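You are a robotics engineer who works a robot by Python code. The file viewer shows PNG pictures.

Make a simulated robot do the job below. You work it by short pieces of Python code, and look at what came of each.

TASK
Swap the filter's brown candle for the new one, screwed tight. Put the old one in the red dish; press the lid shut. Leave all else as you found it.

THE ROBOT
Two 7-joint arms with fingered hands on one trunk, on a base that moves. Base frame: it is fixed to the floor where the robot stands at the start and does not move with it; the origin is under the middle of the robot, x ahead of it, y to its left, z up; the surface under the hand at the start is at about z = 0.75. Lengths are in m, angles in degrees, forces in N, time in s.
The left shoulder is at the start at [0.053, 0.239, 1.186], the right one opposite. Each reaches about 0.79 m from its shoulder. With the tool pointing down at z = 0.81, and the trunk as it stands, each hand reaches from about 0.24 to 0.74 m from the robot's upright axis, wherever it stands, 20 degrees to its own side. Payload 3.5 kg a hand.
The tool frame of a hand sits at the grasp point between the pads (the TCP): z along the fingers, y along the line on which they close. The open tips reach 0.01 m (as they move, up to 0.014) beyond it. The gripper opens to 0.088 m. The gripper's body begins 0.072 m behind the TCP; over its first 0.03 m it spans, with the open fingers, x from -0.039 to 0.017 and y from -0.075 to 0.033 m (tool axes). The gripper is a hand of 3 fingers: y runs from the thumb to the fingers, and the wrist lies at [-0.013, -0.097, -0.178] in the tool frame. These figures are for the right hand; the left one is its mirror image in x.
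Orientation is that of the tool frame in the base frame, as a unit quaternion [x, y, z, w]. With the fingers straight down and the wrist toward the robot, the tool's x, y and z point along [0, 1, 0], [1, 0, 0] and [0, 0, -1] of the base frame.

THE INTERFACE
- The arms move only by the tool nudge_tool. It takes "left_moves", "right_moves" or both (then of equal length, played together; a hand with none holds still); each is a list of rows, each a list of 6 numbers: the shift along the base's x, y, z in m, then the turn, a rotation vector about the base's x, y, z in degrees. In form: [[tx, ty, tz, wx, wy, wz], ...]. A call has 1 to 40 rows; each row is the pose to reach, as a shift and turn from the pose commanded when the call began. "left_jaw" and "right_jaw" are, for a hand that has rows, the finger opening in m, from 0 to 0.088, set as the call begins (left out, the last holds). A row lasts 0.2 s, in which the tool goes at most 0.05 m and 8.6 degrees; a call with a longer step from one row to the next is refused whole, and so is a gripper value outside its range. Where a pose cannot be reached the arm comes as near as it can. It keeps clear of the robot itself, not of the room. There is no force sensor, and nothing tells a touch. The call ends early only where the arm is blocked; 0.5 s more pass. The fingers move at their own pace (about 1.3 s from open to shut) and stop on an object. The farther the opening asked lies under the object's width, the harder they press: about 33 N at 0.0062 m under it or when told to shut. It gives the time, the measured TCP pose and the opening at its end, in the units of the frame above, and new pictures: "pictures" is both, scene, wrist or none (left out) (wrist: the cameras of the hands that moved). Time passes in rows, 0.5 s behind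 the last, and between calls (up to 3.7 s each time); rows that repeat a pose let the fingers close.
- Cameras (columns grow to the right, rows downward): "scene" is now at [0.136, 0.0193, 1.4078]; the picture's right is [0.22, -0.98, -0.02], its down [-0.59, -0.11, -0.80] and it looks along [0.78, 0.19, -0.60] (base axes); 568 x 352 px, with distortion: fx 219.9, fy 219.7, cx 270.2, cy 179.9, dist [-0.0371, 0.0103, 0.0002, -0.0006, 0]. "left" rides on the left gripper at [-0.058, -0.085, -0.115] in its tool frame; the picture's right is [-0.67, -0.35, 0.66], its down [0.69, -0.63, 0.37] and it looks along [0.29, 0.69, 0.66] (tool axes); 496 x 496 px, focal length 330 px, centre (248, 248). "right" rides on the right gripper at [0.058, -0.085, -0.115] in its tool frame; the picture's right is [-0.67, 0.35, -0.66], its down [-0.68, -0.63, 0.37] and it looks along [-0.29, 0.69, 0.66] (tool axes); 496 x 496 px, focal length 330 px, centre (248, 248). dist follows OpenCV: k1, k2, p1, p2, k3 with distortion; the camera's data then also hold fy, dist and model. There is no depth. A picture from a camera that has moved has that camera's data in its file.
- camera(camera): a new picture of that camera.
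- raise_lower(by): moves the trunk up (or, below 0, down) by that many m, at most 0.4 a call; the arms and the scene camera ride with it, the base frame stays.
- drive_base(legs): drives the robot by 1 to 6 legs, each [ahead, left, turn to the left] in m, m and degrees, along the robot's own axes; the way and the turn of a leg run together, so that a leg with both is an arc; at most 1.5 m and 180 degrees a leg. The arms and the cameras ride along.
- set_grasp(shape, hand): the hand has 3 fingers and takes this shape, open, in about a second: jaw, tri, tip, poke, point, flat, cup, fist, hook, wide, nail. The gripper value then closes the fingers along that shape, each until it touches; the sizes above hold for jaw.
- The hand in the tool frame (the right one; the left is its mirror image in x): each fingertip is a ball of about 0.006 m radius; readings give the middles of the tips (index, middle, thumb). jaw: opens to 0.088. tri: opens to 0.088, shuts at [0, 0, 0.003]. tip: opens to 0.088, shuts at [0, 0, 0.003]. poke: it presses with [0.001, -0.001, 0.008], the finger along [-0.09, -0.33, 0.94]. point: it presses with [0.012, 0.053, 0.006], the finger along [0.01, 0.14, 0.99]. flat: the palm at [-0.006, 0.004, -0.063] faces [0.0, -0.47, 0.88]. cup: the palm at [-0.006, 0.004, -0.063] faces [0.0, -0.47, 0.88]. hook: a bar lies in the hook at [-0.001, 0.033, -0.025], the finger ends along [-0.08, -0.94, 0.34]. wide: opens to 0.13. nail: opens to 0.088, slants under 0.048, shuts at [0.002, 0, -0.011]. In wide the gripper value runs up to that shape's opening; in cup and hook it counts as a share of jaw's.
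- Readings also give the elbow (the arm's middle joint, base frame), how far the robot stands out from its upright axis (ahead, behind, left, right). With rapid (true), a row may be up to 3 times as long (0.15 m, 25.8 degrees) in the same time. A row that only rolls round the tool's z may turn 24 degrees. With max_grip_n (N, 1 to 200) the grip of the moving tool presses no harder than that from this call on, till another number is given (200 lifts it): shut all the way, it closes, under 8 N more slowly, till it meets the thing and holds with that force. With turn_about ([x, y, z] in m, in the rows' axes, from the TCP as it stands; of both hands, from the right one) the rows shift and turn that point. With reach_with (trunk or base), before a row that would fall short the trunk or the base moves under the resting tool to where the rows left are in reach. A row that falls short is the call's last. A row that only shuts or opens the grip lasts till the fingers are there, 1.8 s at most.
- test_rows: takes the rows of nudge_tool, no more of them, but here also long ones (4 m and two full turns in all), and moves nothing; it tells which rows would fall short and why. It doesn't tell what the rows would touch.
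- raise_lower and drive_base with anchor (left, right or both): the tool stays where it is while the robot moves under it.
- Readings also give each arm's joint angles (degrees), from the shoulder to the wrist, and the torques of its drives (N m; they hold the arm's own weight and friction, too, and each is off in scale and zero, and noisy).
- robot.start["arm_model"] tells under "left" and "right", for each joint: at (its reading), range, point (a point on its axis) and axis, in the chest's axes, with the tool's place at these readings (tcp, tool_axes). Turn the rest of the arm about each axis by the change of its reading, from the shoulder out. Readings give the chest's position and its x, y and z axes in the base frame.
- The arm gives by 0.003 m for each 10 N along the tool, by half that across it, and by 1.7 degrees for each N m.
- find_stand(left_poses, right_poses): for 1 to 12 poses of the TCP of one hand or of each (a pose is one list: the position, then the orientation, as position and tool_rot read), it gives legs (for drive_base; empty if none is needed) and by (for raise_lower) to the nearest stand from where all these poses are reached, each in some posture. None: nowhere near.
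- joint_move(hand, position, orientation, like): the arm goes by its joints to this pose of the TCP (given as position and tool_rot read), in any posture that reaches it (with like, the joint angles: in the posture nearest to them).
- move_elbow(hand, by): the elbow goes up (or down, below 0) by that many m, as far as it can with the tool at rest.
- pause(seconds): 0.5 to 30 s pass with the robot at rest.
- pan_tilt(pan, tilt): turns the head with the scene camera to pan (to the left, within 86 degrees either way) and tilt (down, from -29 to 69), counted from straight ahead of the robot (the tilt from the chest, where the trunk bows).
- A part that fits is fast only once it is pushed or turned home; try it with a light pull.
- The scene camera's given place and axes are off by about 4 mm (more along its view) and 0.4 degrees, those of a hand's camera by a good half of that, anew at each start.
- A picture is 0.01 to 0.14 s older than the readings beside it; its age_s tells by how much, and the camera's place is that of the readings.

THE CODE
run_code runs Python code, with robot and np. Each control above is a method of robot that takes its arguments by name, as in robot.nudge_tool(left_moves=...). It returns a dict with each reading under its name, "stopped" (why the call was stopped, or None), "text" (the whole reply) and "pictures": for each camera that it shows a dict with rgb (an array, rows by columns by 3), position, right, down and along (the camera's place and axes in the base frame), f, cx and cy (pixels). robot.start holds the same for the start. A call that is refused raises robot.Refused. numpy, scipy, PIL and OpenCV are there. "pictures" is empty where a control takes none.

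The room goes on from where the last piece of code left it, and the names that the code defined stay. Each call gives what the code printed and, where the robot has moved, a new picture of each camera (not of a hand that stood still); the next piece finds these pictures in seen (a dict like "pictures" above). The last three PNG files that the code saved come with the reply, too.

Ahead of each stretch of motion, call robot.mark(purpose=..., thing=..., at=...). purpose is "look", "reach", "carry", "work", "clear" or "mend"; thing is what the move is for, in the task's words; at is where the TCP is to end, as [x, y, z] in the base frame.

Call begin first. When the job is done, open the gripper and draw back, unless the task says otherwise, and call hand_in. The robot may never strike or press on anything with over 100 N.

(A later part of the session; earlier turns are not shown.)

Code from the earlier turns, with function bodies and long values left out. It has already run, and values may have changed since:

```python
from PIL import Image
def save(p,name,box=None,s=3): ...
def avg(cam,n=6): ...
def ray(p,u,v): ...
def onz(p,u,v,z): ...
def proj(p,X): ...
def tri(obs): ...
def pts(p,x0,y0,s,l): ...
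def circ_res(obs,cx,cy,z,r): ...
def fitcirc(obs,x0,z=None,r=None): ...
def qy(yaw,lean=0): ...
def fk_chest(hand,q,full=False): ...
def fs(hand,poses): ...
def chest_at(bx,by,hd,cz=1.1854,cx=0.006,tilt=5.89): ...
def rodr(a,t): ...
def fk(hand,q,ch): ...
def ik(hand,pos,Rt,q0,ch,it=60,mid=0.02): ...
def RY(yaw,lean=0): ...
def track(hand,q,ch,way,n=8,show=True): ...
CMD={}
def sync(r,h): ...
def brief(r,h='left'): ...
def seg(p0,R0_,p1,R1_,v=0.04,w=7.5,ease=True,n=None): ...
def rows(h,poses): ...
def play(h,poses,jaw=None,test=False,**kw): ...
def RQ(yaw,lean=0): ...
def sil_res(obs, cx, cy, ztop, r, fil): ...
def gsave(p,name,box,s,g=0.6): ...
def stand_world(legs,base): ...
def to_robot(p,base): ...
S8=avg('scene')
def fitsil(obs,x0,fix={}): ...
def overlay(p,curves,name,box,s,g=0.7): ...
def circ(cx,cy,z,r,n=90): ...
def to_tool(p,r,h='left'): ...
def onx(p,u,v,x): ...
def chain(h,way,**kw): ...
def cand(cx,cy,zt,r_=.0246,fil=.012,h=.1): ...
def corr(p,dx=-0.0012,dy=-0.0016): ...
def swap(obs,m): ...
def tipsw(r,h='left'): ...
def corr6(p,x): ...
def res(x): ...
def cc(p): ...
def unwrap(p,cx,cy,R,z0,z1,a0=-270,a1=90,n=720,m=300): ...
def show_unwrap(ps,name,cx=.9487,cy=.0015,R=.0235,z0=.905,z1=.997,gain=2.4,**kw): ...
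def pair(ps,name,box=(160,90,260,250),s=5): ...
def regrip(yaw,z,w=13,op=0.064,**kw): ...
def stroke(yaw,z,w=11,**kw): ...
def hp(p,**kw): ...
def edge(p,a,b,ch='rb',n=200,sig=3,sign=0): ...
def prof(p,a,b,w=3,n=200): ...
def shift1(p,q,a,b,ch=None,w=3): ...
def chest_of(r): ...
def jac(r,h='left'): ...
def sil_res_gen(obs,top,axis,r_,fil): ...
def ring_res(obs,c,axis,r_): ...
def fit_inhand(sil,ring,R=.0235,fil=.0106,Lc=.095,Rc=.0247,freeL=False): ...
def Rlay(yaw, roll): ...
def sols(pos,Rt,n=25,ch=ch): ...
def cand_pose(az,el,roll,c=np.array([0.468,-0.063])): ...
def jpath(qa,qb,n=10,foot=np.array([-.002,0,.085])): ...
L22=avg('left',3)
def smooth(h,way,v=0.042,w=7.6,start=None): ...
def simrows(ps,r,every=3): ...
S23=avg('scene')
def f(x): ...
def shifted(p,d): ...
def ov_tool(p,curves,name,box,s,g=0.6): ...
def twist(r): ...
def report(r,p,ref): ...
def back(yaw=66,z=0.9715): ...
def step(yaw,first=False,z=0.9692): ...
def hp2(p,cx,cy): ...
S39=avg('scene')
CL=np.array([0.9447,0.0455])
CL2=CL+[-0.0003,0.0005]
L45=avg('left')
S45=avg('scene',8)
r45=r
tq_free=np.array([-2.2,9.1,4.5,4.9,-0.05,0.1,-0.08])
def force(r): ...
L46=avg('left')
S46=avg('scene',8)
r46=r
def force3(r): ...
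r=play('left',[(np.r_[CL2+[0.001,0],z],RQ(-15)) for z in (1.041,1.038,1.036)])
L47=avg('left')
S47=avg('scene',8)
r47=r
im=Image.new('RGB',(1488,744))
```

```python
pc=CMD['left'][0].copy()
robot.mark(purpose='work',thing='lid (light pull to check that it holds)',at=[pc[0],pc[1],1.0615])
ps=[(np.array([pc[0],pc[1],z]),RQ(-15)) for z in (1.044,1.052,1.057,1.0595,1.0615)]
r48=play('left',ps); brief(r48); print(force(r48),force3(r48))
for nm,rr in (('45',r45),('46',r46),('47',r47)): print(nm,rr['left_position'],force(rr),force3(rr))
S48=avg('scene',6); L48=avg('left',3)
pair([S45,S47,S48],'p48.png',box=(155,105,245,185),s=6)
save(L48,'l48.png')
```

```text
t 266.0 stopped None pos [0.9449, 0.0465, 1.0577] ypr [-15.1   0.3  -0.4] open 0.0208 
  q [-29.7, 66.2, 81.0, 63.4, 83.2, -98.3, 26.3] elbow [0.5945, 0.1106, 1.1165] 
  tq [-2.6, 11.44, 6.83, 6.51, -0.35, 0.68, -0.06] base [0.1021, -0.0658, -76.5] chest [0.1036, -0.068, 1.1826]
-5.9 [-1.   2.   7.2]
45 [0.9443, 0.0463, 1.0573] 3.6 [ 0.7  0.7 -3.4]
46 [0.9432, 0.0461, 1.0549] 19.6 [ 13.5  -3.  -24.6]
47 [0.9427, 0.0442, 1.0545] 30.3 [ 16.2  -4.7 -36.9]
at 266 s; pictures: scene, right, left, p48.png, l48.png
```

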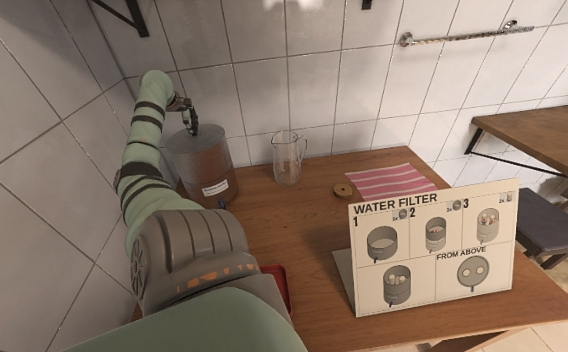

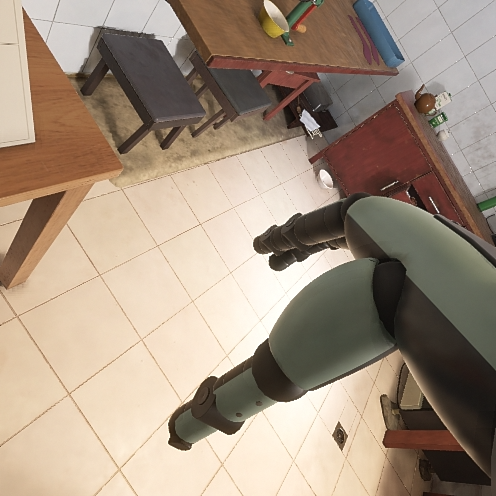

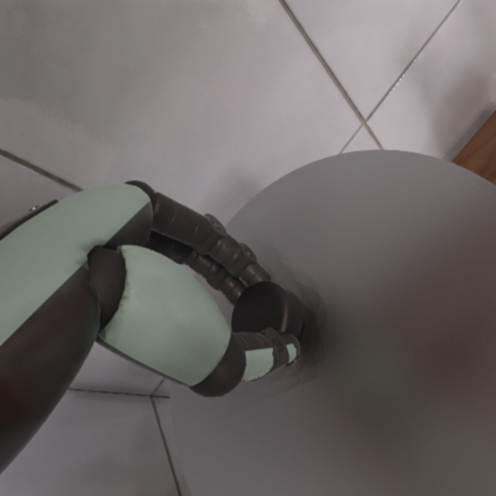

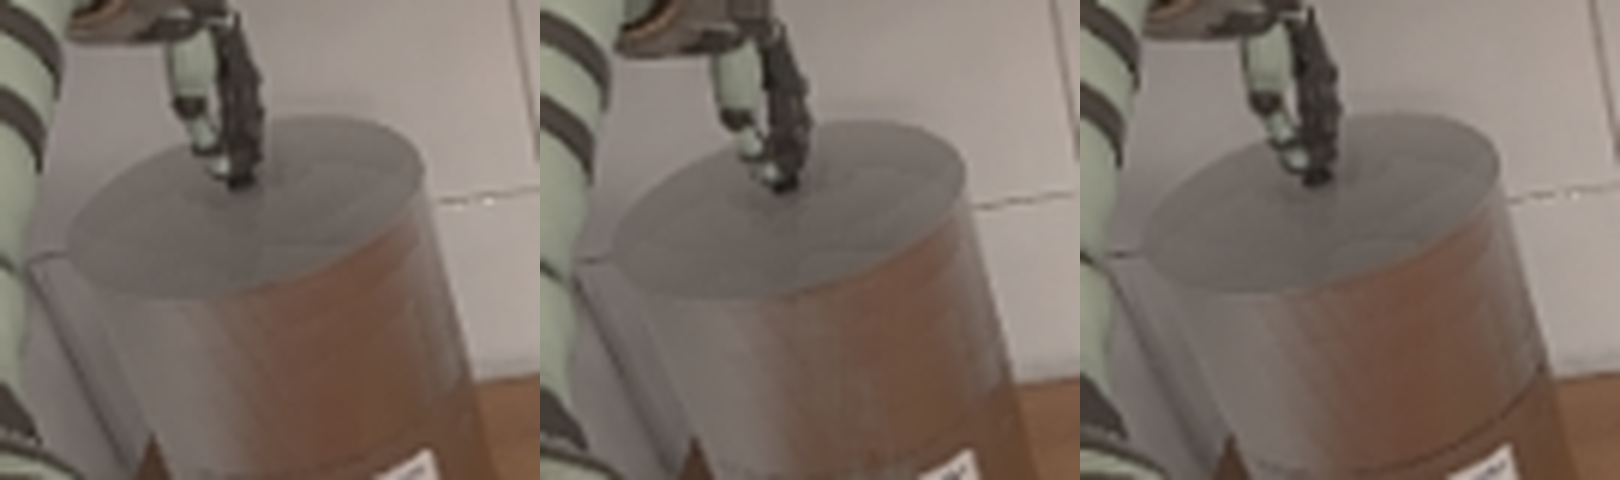

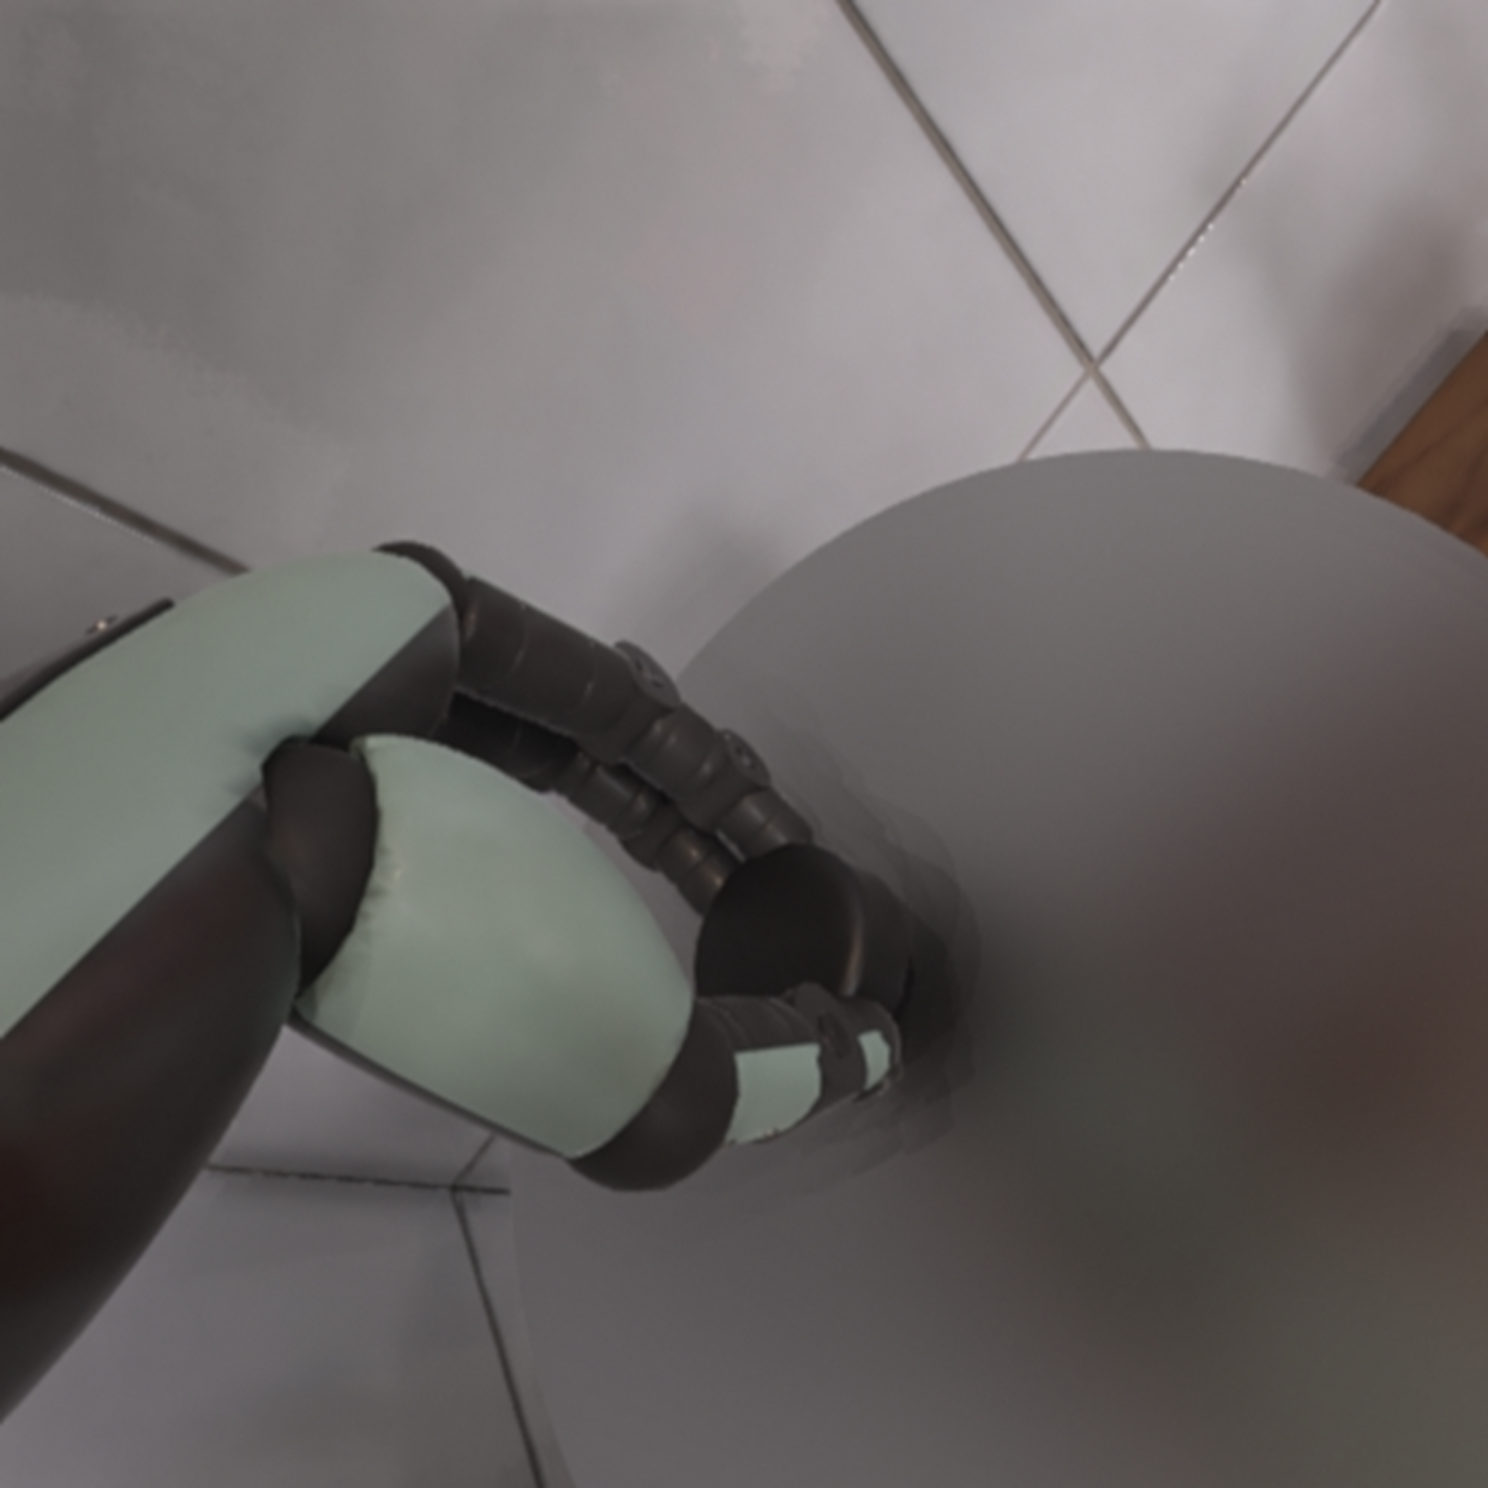

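```python
robot.mark(purpose='work',thing='lid (press shut)',at=[pc[0],pc[1],1.055])
ps=[(np.array([pc[0],pc[1],z]),RQ(-15)) for z in (1.057,1.050,1.044,1.042,1.048,1.0545)]
r49=play('left',ps); brief(r49); print(force(r49),force3(r49))
S49=avg('scene',6); L49=avg('left',3)
pair([S47,S48,S49],'p49.png',box=(155,105,255,215),s=5)
```

```text
t 267.4 stopped None pos [0.9444, 0.0449, 1.0558] ypr [-15.1  -0.1  -0.2] open 0.0211 
  q [-29.5, 65.9, 80.5, 63.5, 82.8, -97.5, 26.0] elbow [0.5937, 0.1118, 1.1155] 
  tq [-2.43, 7.72, 3.23, 3.32, -0.42, 0.02, -0.14] base [0.1021, -0.0658, -76.5] chest [0.1021, -0.069, 1.183]
3.8 [ 5.4  0.8 -4.7]
at 267 s; pictures: scene, p49.png
```

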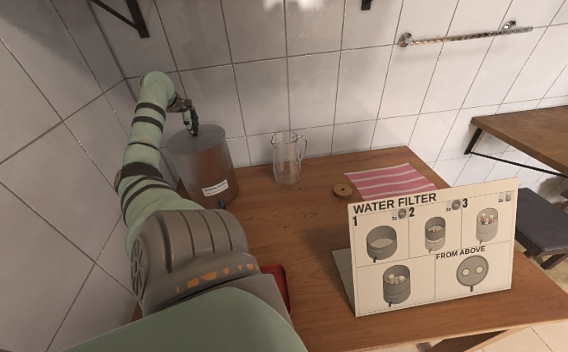

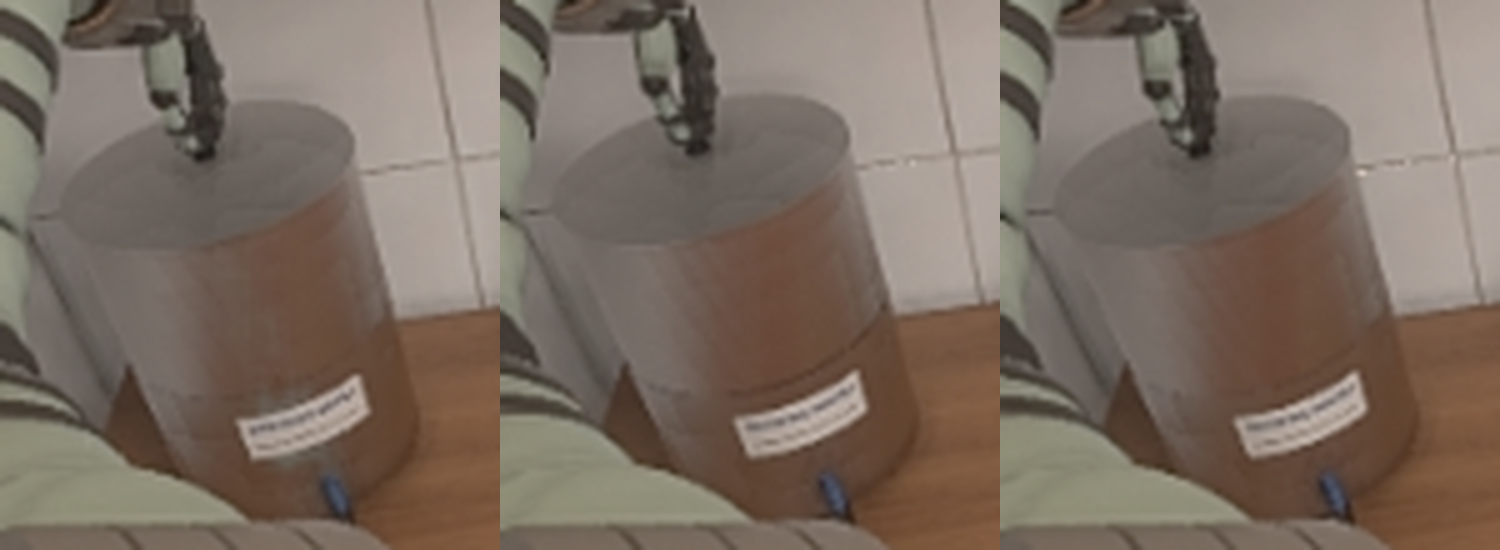

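```python
c=CMD['left']
way=[((pc[0],pc[1],1.085),RQ(-15)),((0.90,0.005,1.125),RQ(-18)),((0.76,-0.12,1.13),RQ(-25))]
psB=smooth('left',way)
simrows(psB,r49,every=1)
print(play('left',psB,test=True))
```

```text
0 [0.946 0.047 1.069] e0.000 [-30  68  81  62  83 -99  26] el [0.6  0.11 1.12] wr [0.86 0.08 1.25]
1 [0.942 0.043 1.095] e0.000 [ -31   70   83   63   86 -103   29] el [0.6  0.11 1.14] wr [0.85 0.08 1.27]
2 [0.921 0.024 1.116] e0.000 [ -33   69   85   71   90 -109   36] el [0.6  0.12 1.14] wr [0.83 0.06 1.29]
3 [8.960e-01 1.000e-03 1.127e+00] e0.000 [ -34   68   85   79   94 -113   44] el [0.59 0.12 1.13] wr [0.81 0.04 1.3 ]
4 [ 0.87  -0.022  1.133] e0.000 [ -36   66   85   88   99 -117   51] el [0.59 0.13 1.13] wr [0.78 0.02 1.31]
5 [ 0.844 -0.045  1.137] e0.000 [ -38   66   84   95  102 -118   58] el [0.58 0.14 1.13] wr [0.76 0.   1.31]
6 [ 0.818 -0.069  1.137] e0.000 [ -40   65   83  102  105 -119   64] el [0.58 0.14 1.13] wr [ 0.73 -0.02  1.31]
7 [ 0.791 -0.092  1.135] e0.000 [ -42   65   82  109  107 -119   71] el [0.58 0.15 1.14] wr [ 0.71 -0.04  1.31]
8 [ 0.77  -0.111  1.132] e0.000 [ -43   66   81  114  108 -119   75] el [0.58 0.15 1.14] wr [ 0.69 -0.06  1.31]
9 [ 0.76 -0.12  1.13] e0.000 [ -43   66   81  116  108 -119   78] el [0.58 0.15 1.14] wr [ 0.68 -0.07  1.31]
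every row is in reach
at 267 s; pictures: scene
```

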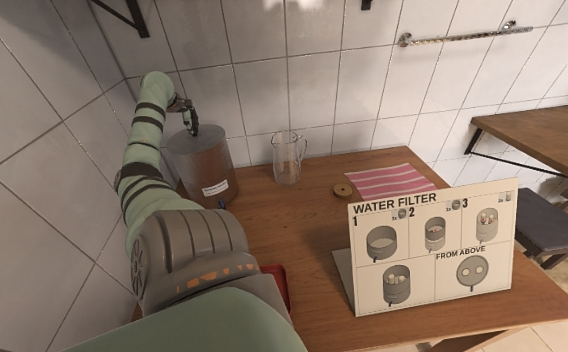

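```python
robot.mark(purpose='clear',thing='lid',at=[0.76,-0.12,1.13])
r=play('left',[(CMD['left'][0].copy(),RQ(-15))],jaw=0.055); brief(r)
if r['left_opening']>0.04:
    r50=play('left',psB); brief(r50)
S50=avg('scene',6); L50=avg('left',3)
save(L50,'l50.png'); pair([S49,S50],'p50.png',box=(155,105,255,215),s=7)
```

```text
t 268.8 stopped None pos [0.9444, 0.0466, 1.0551] ypr [-15.1  -0.   -0.3] open 0.0546 
  q [-29.4, 65.9, 80.4, 63.4, 82.8, -97.4, 26.0] elbow [0.5929, 0.1125, 1.1146] 
  tq [-2.0, 8.97, 3.7, 4.18, -0.09, 0.11, -0.13] base [0.1022, -0.0657, -76.5] chest [0.1029, -0.0682, 1.183]
t 271.3 stopped None pos [0.7582, -0.119, 1.1296] ypr [-24.9   0.    0.2] open 0.0546 
  q [-46.0, 65.7, 81.7, 116.5, 108.1, -116.3, 76.6] elbow [0.5729, 0.153, 1.1531] 
  tq [-1.06, 4.8, 5.29, -0.47, -0.23, -0.02, -0.13] base [0.1022, -0.0657, -76.5] chest [0.1026, -0.0681, 1.1846]
at 271 s; pictures: scene, left, l50.png, p50.png
```

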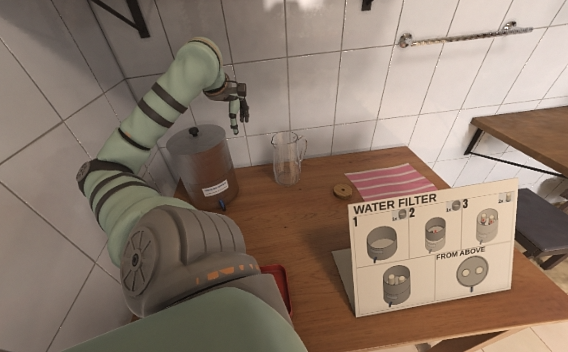

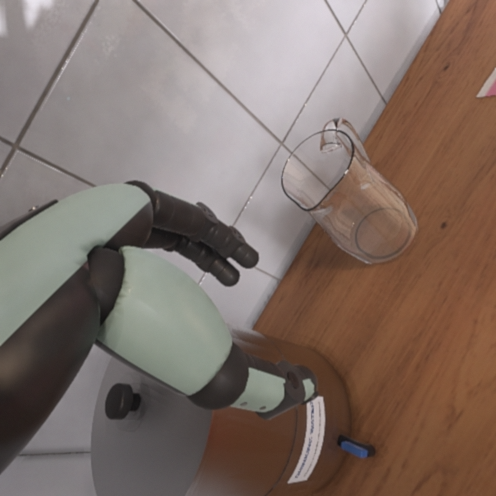

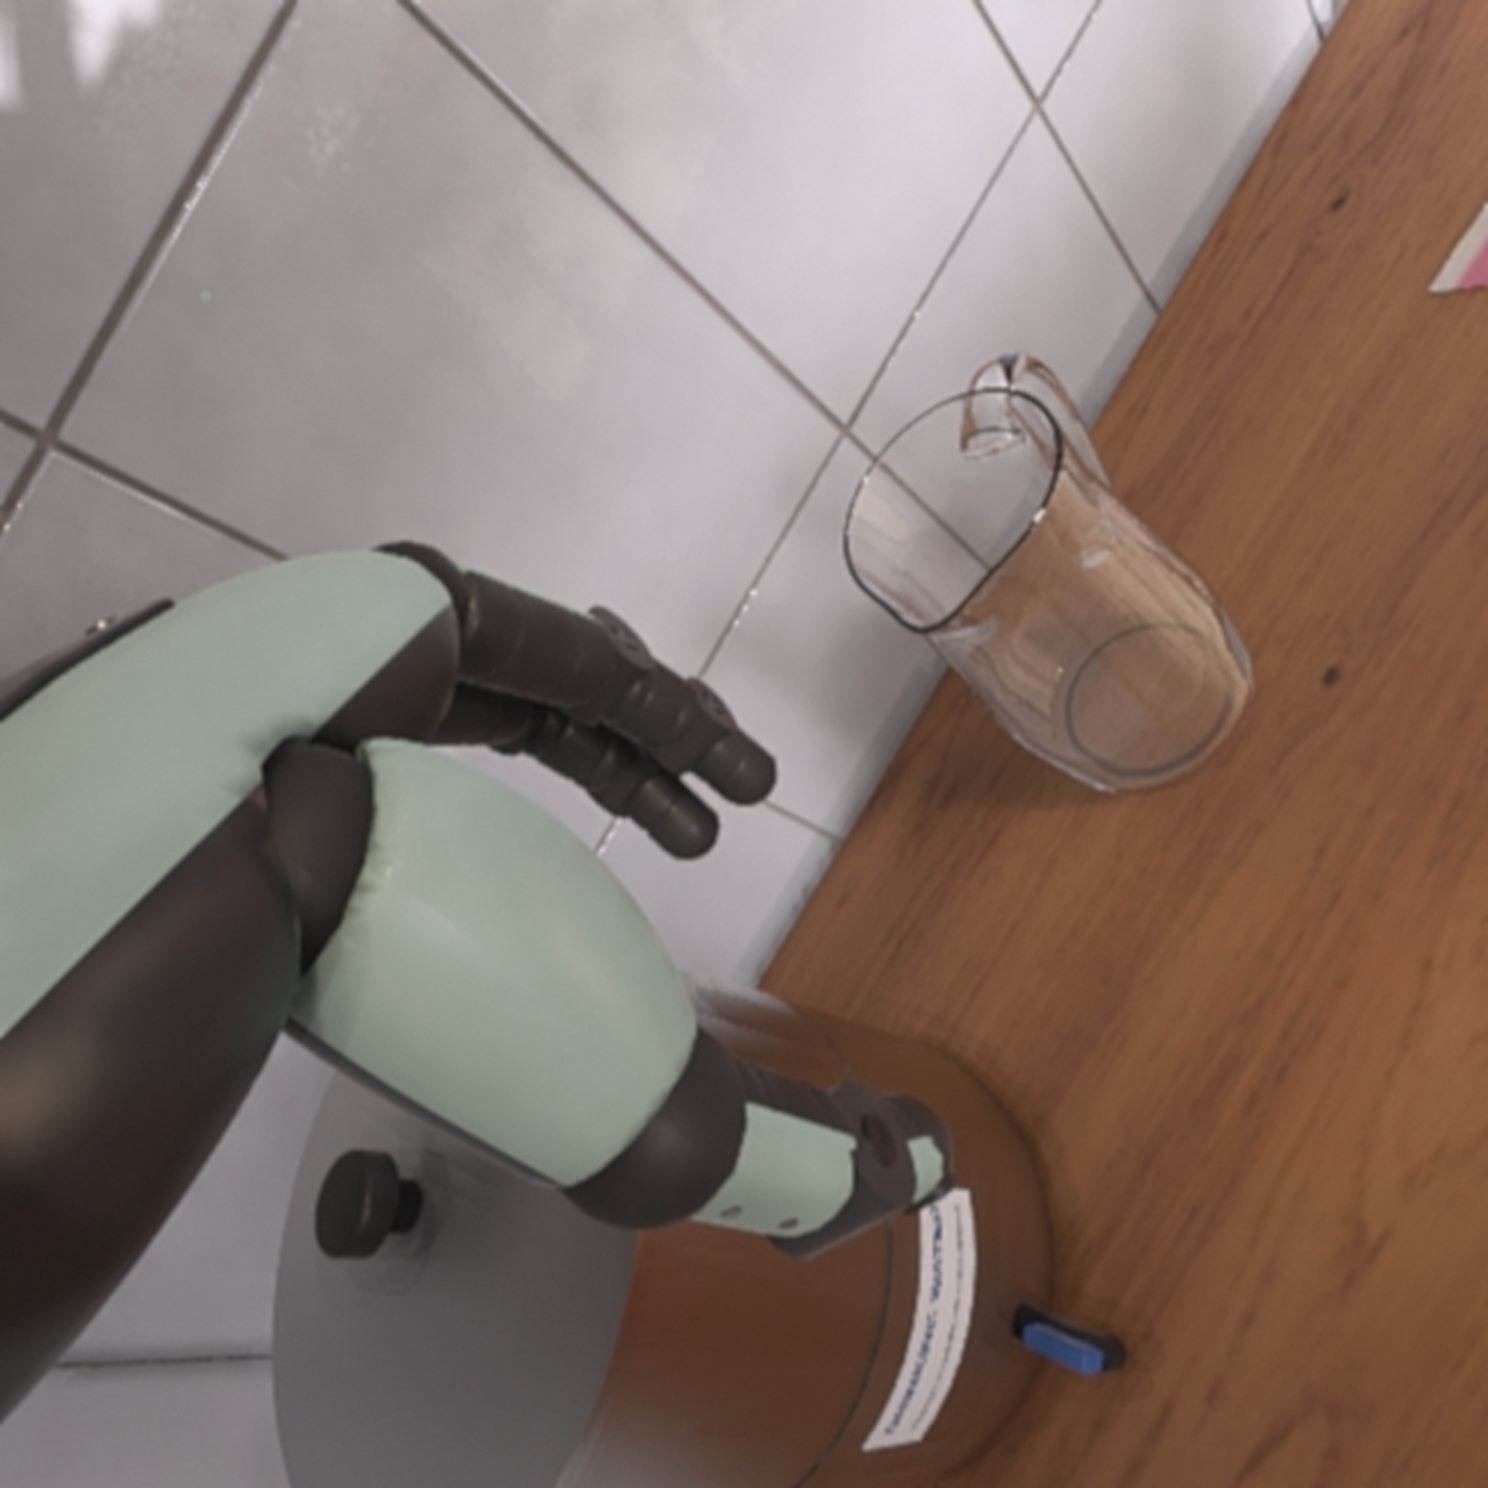

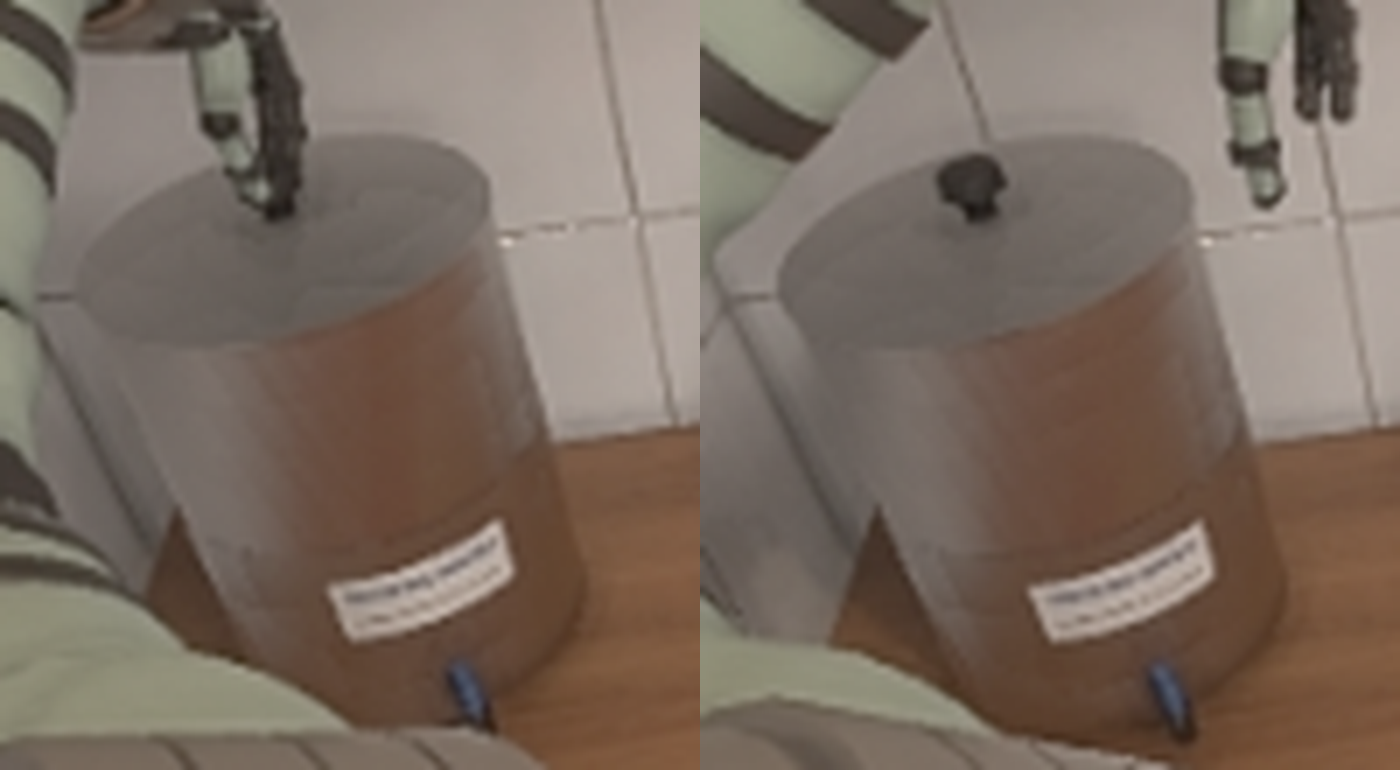

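```python
pair([S23,S39,S50],'d.png',box=(225,245,315,335),s=6)
save(L22,'l22.png')
pair([S8,S50],'all.png',box=(150,100,450,250),s=3)
```

```text
at 271 s; pictures: d.png, l22.png, all.png
```

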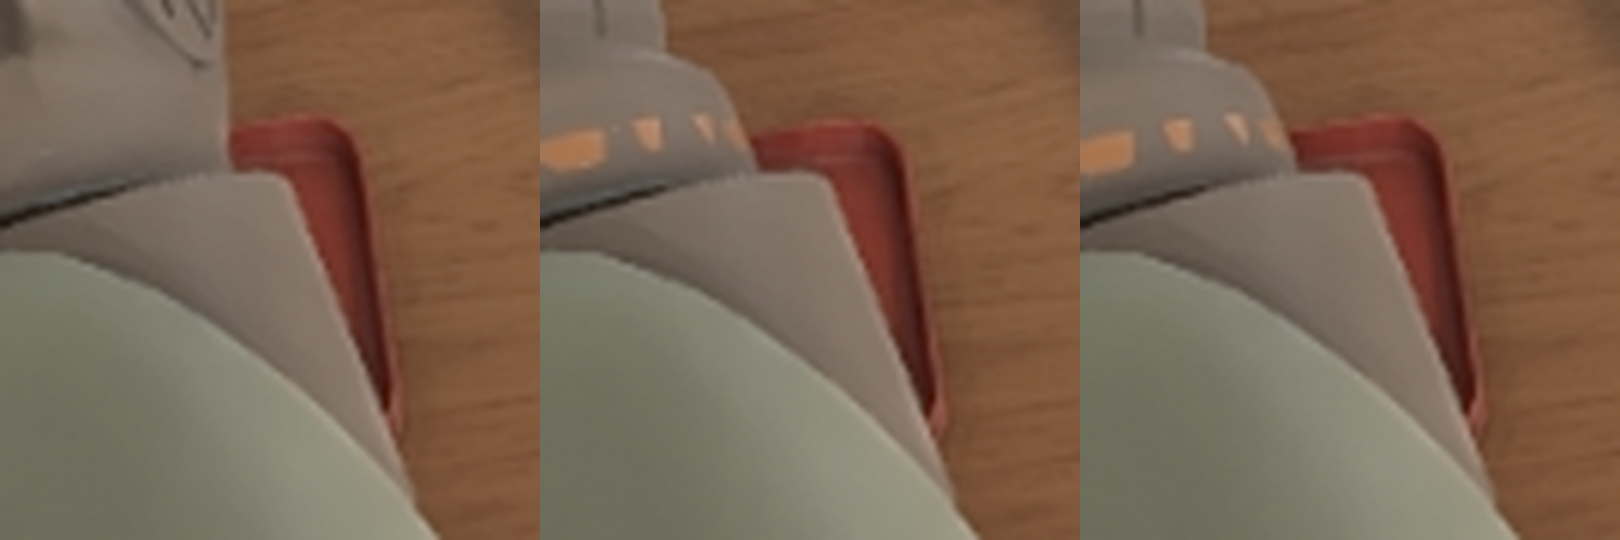

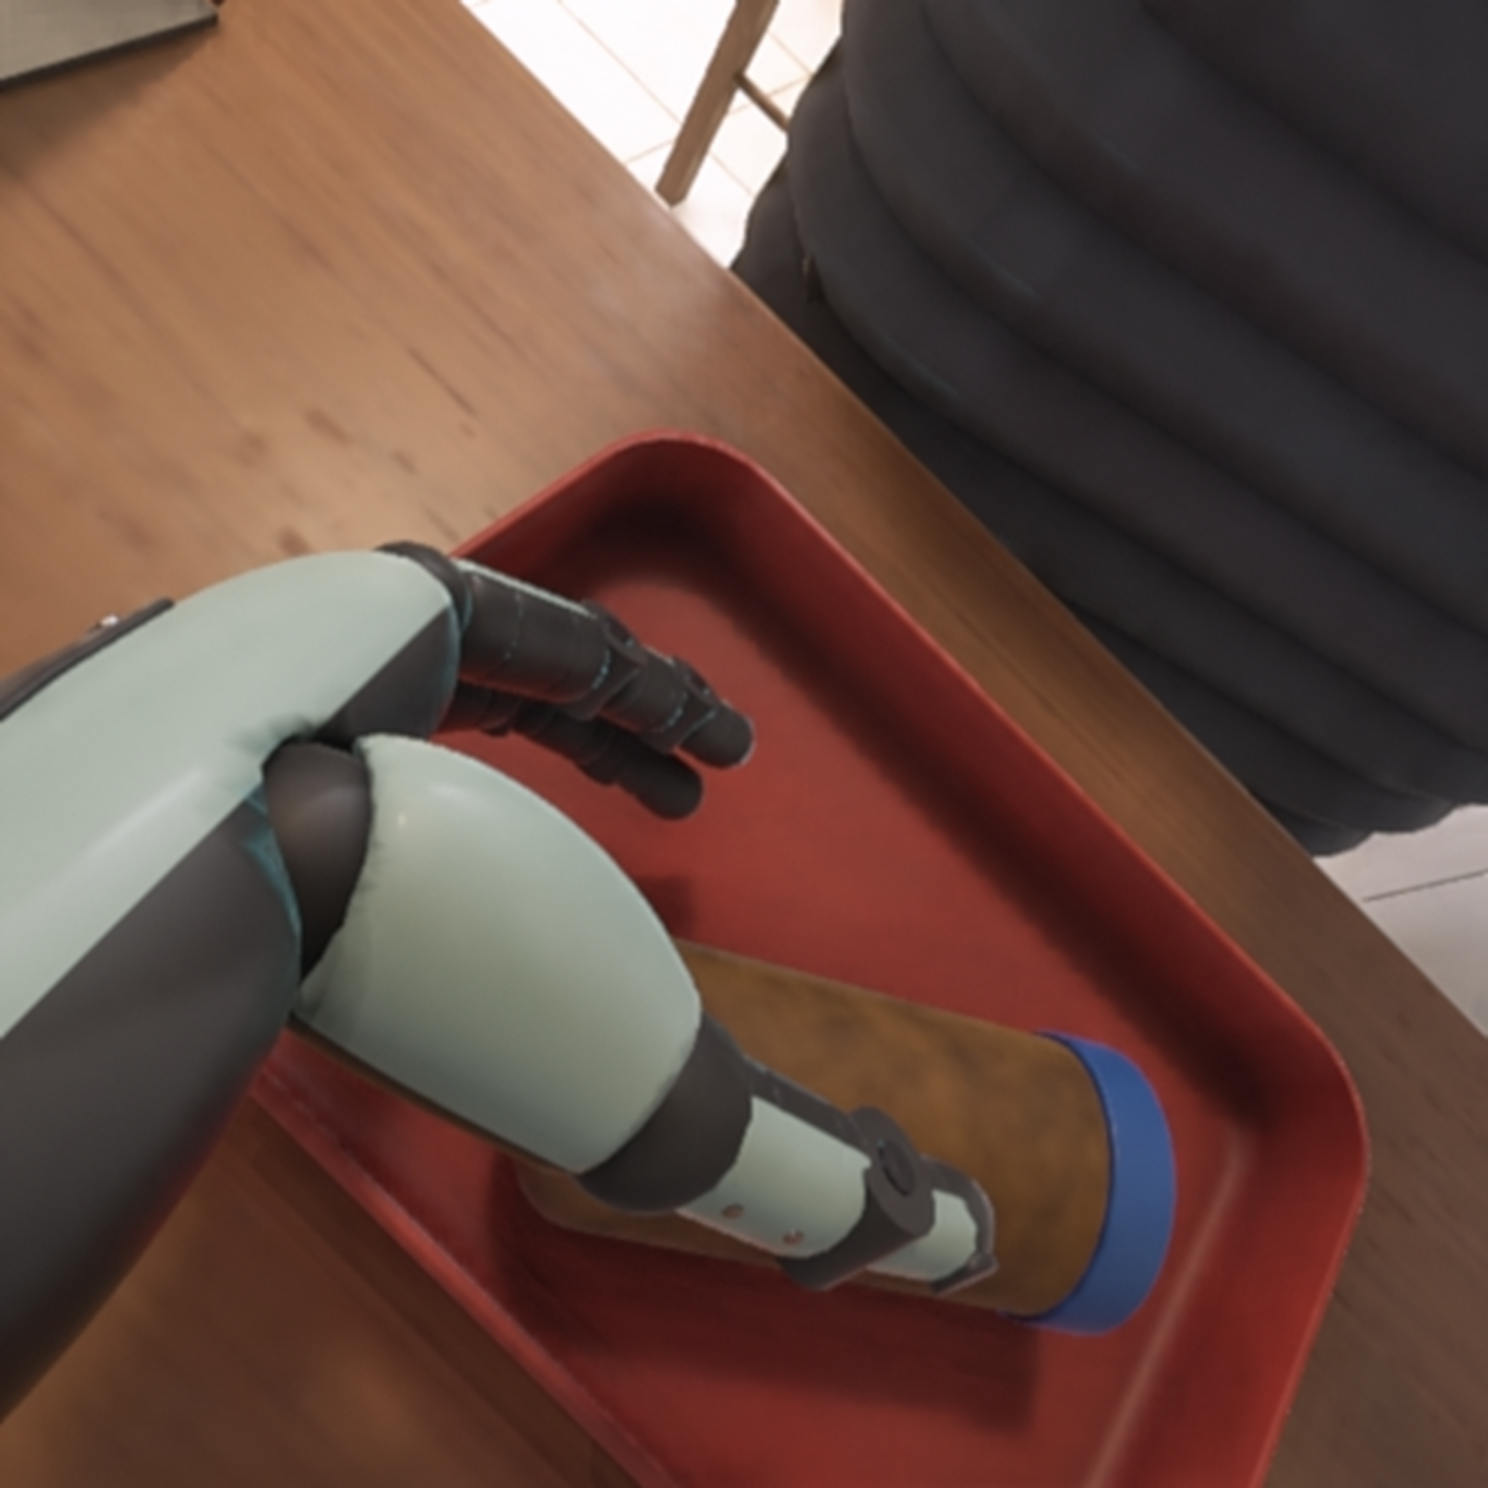

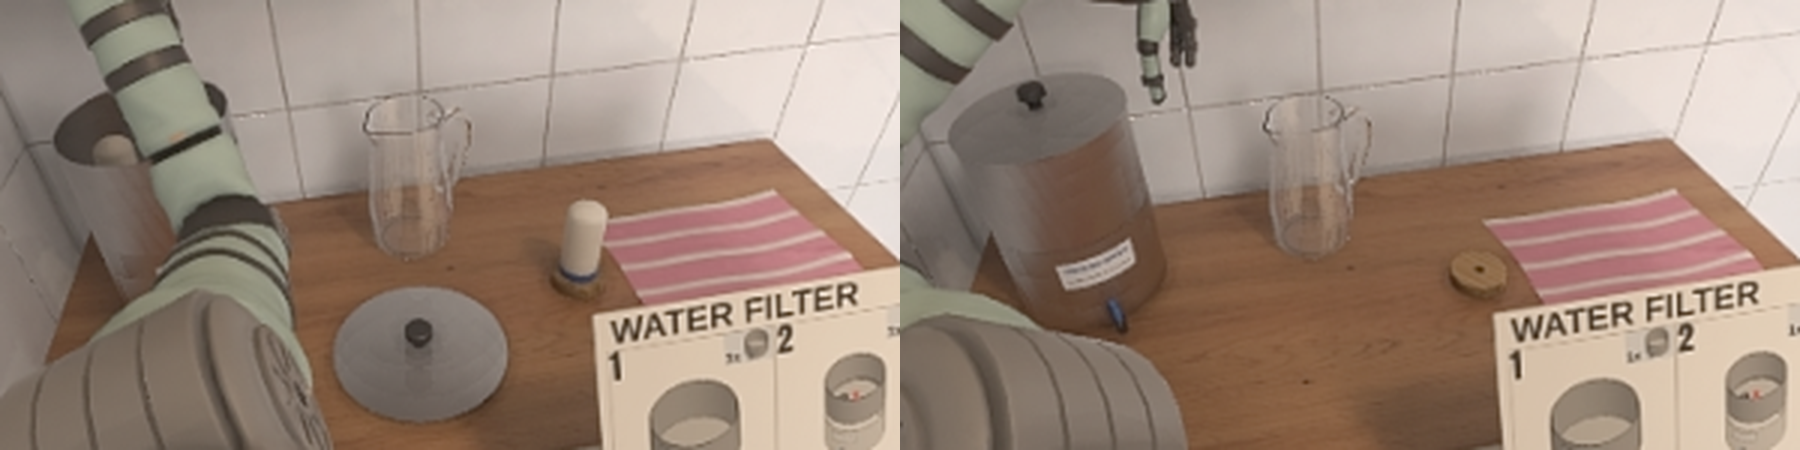

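Request:
hand_in()

```text
Handed in.
```

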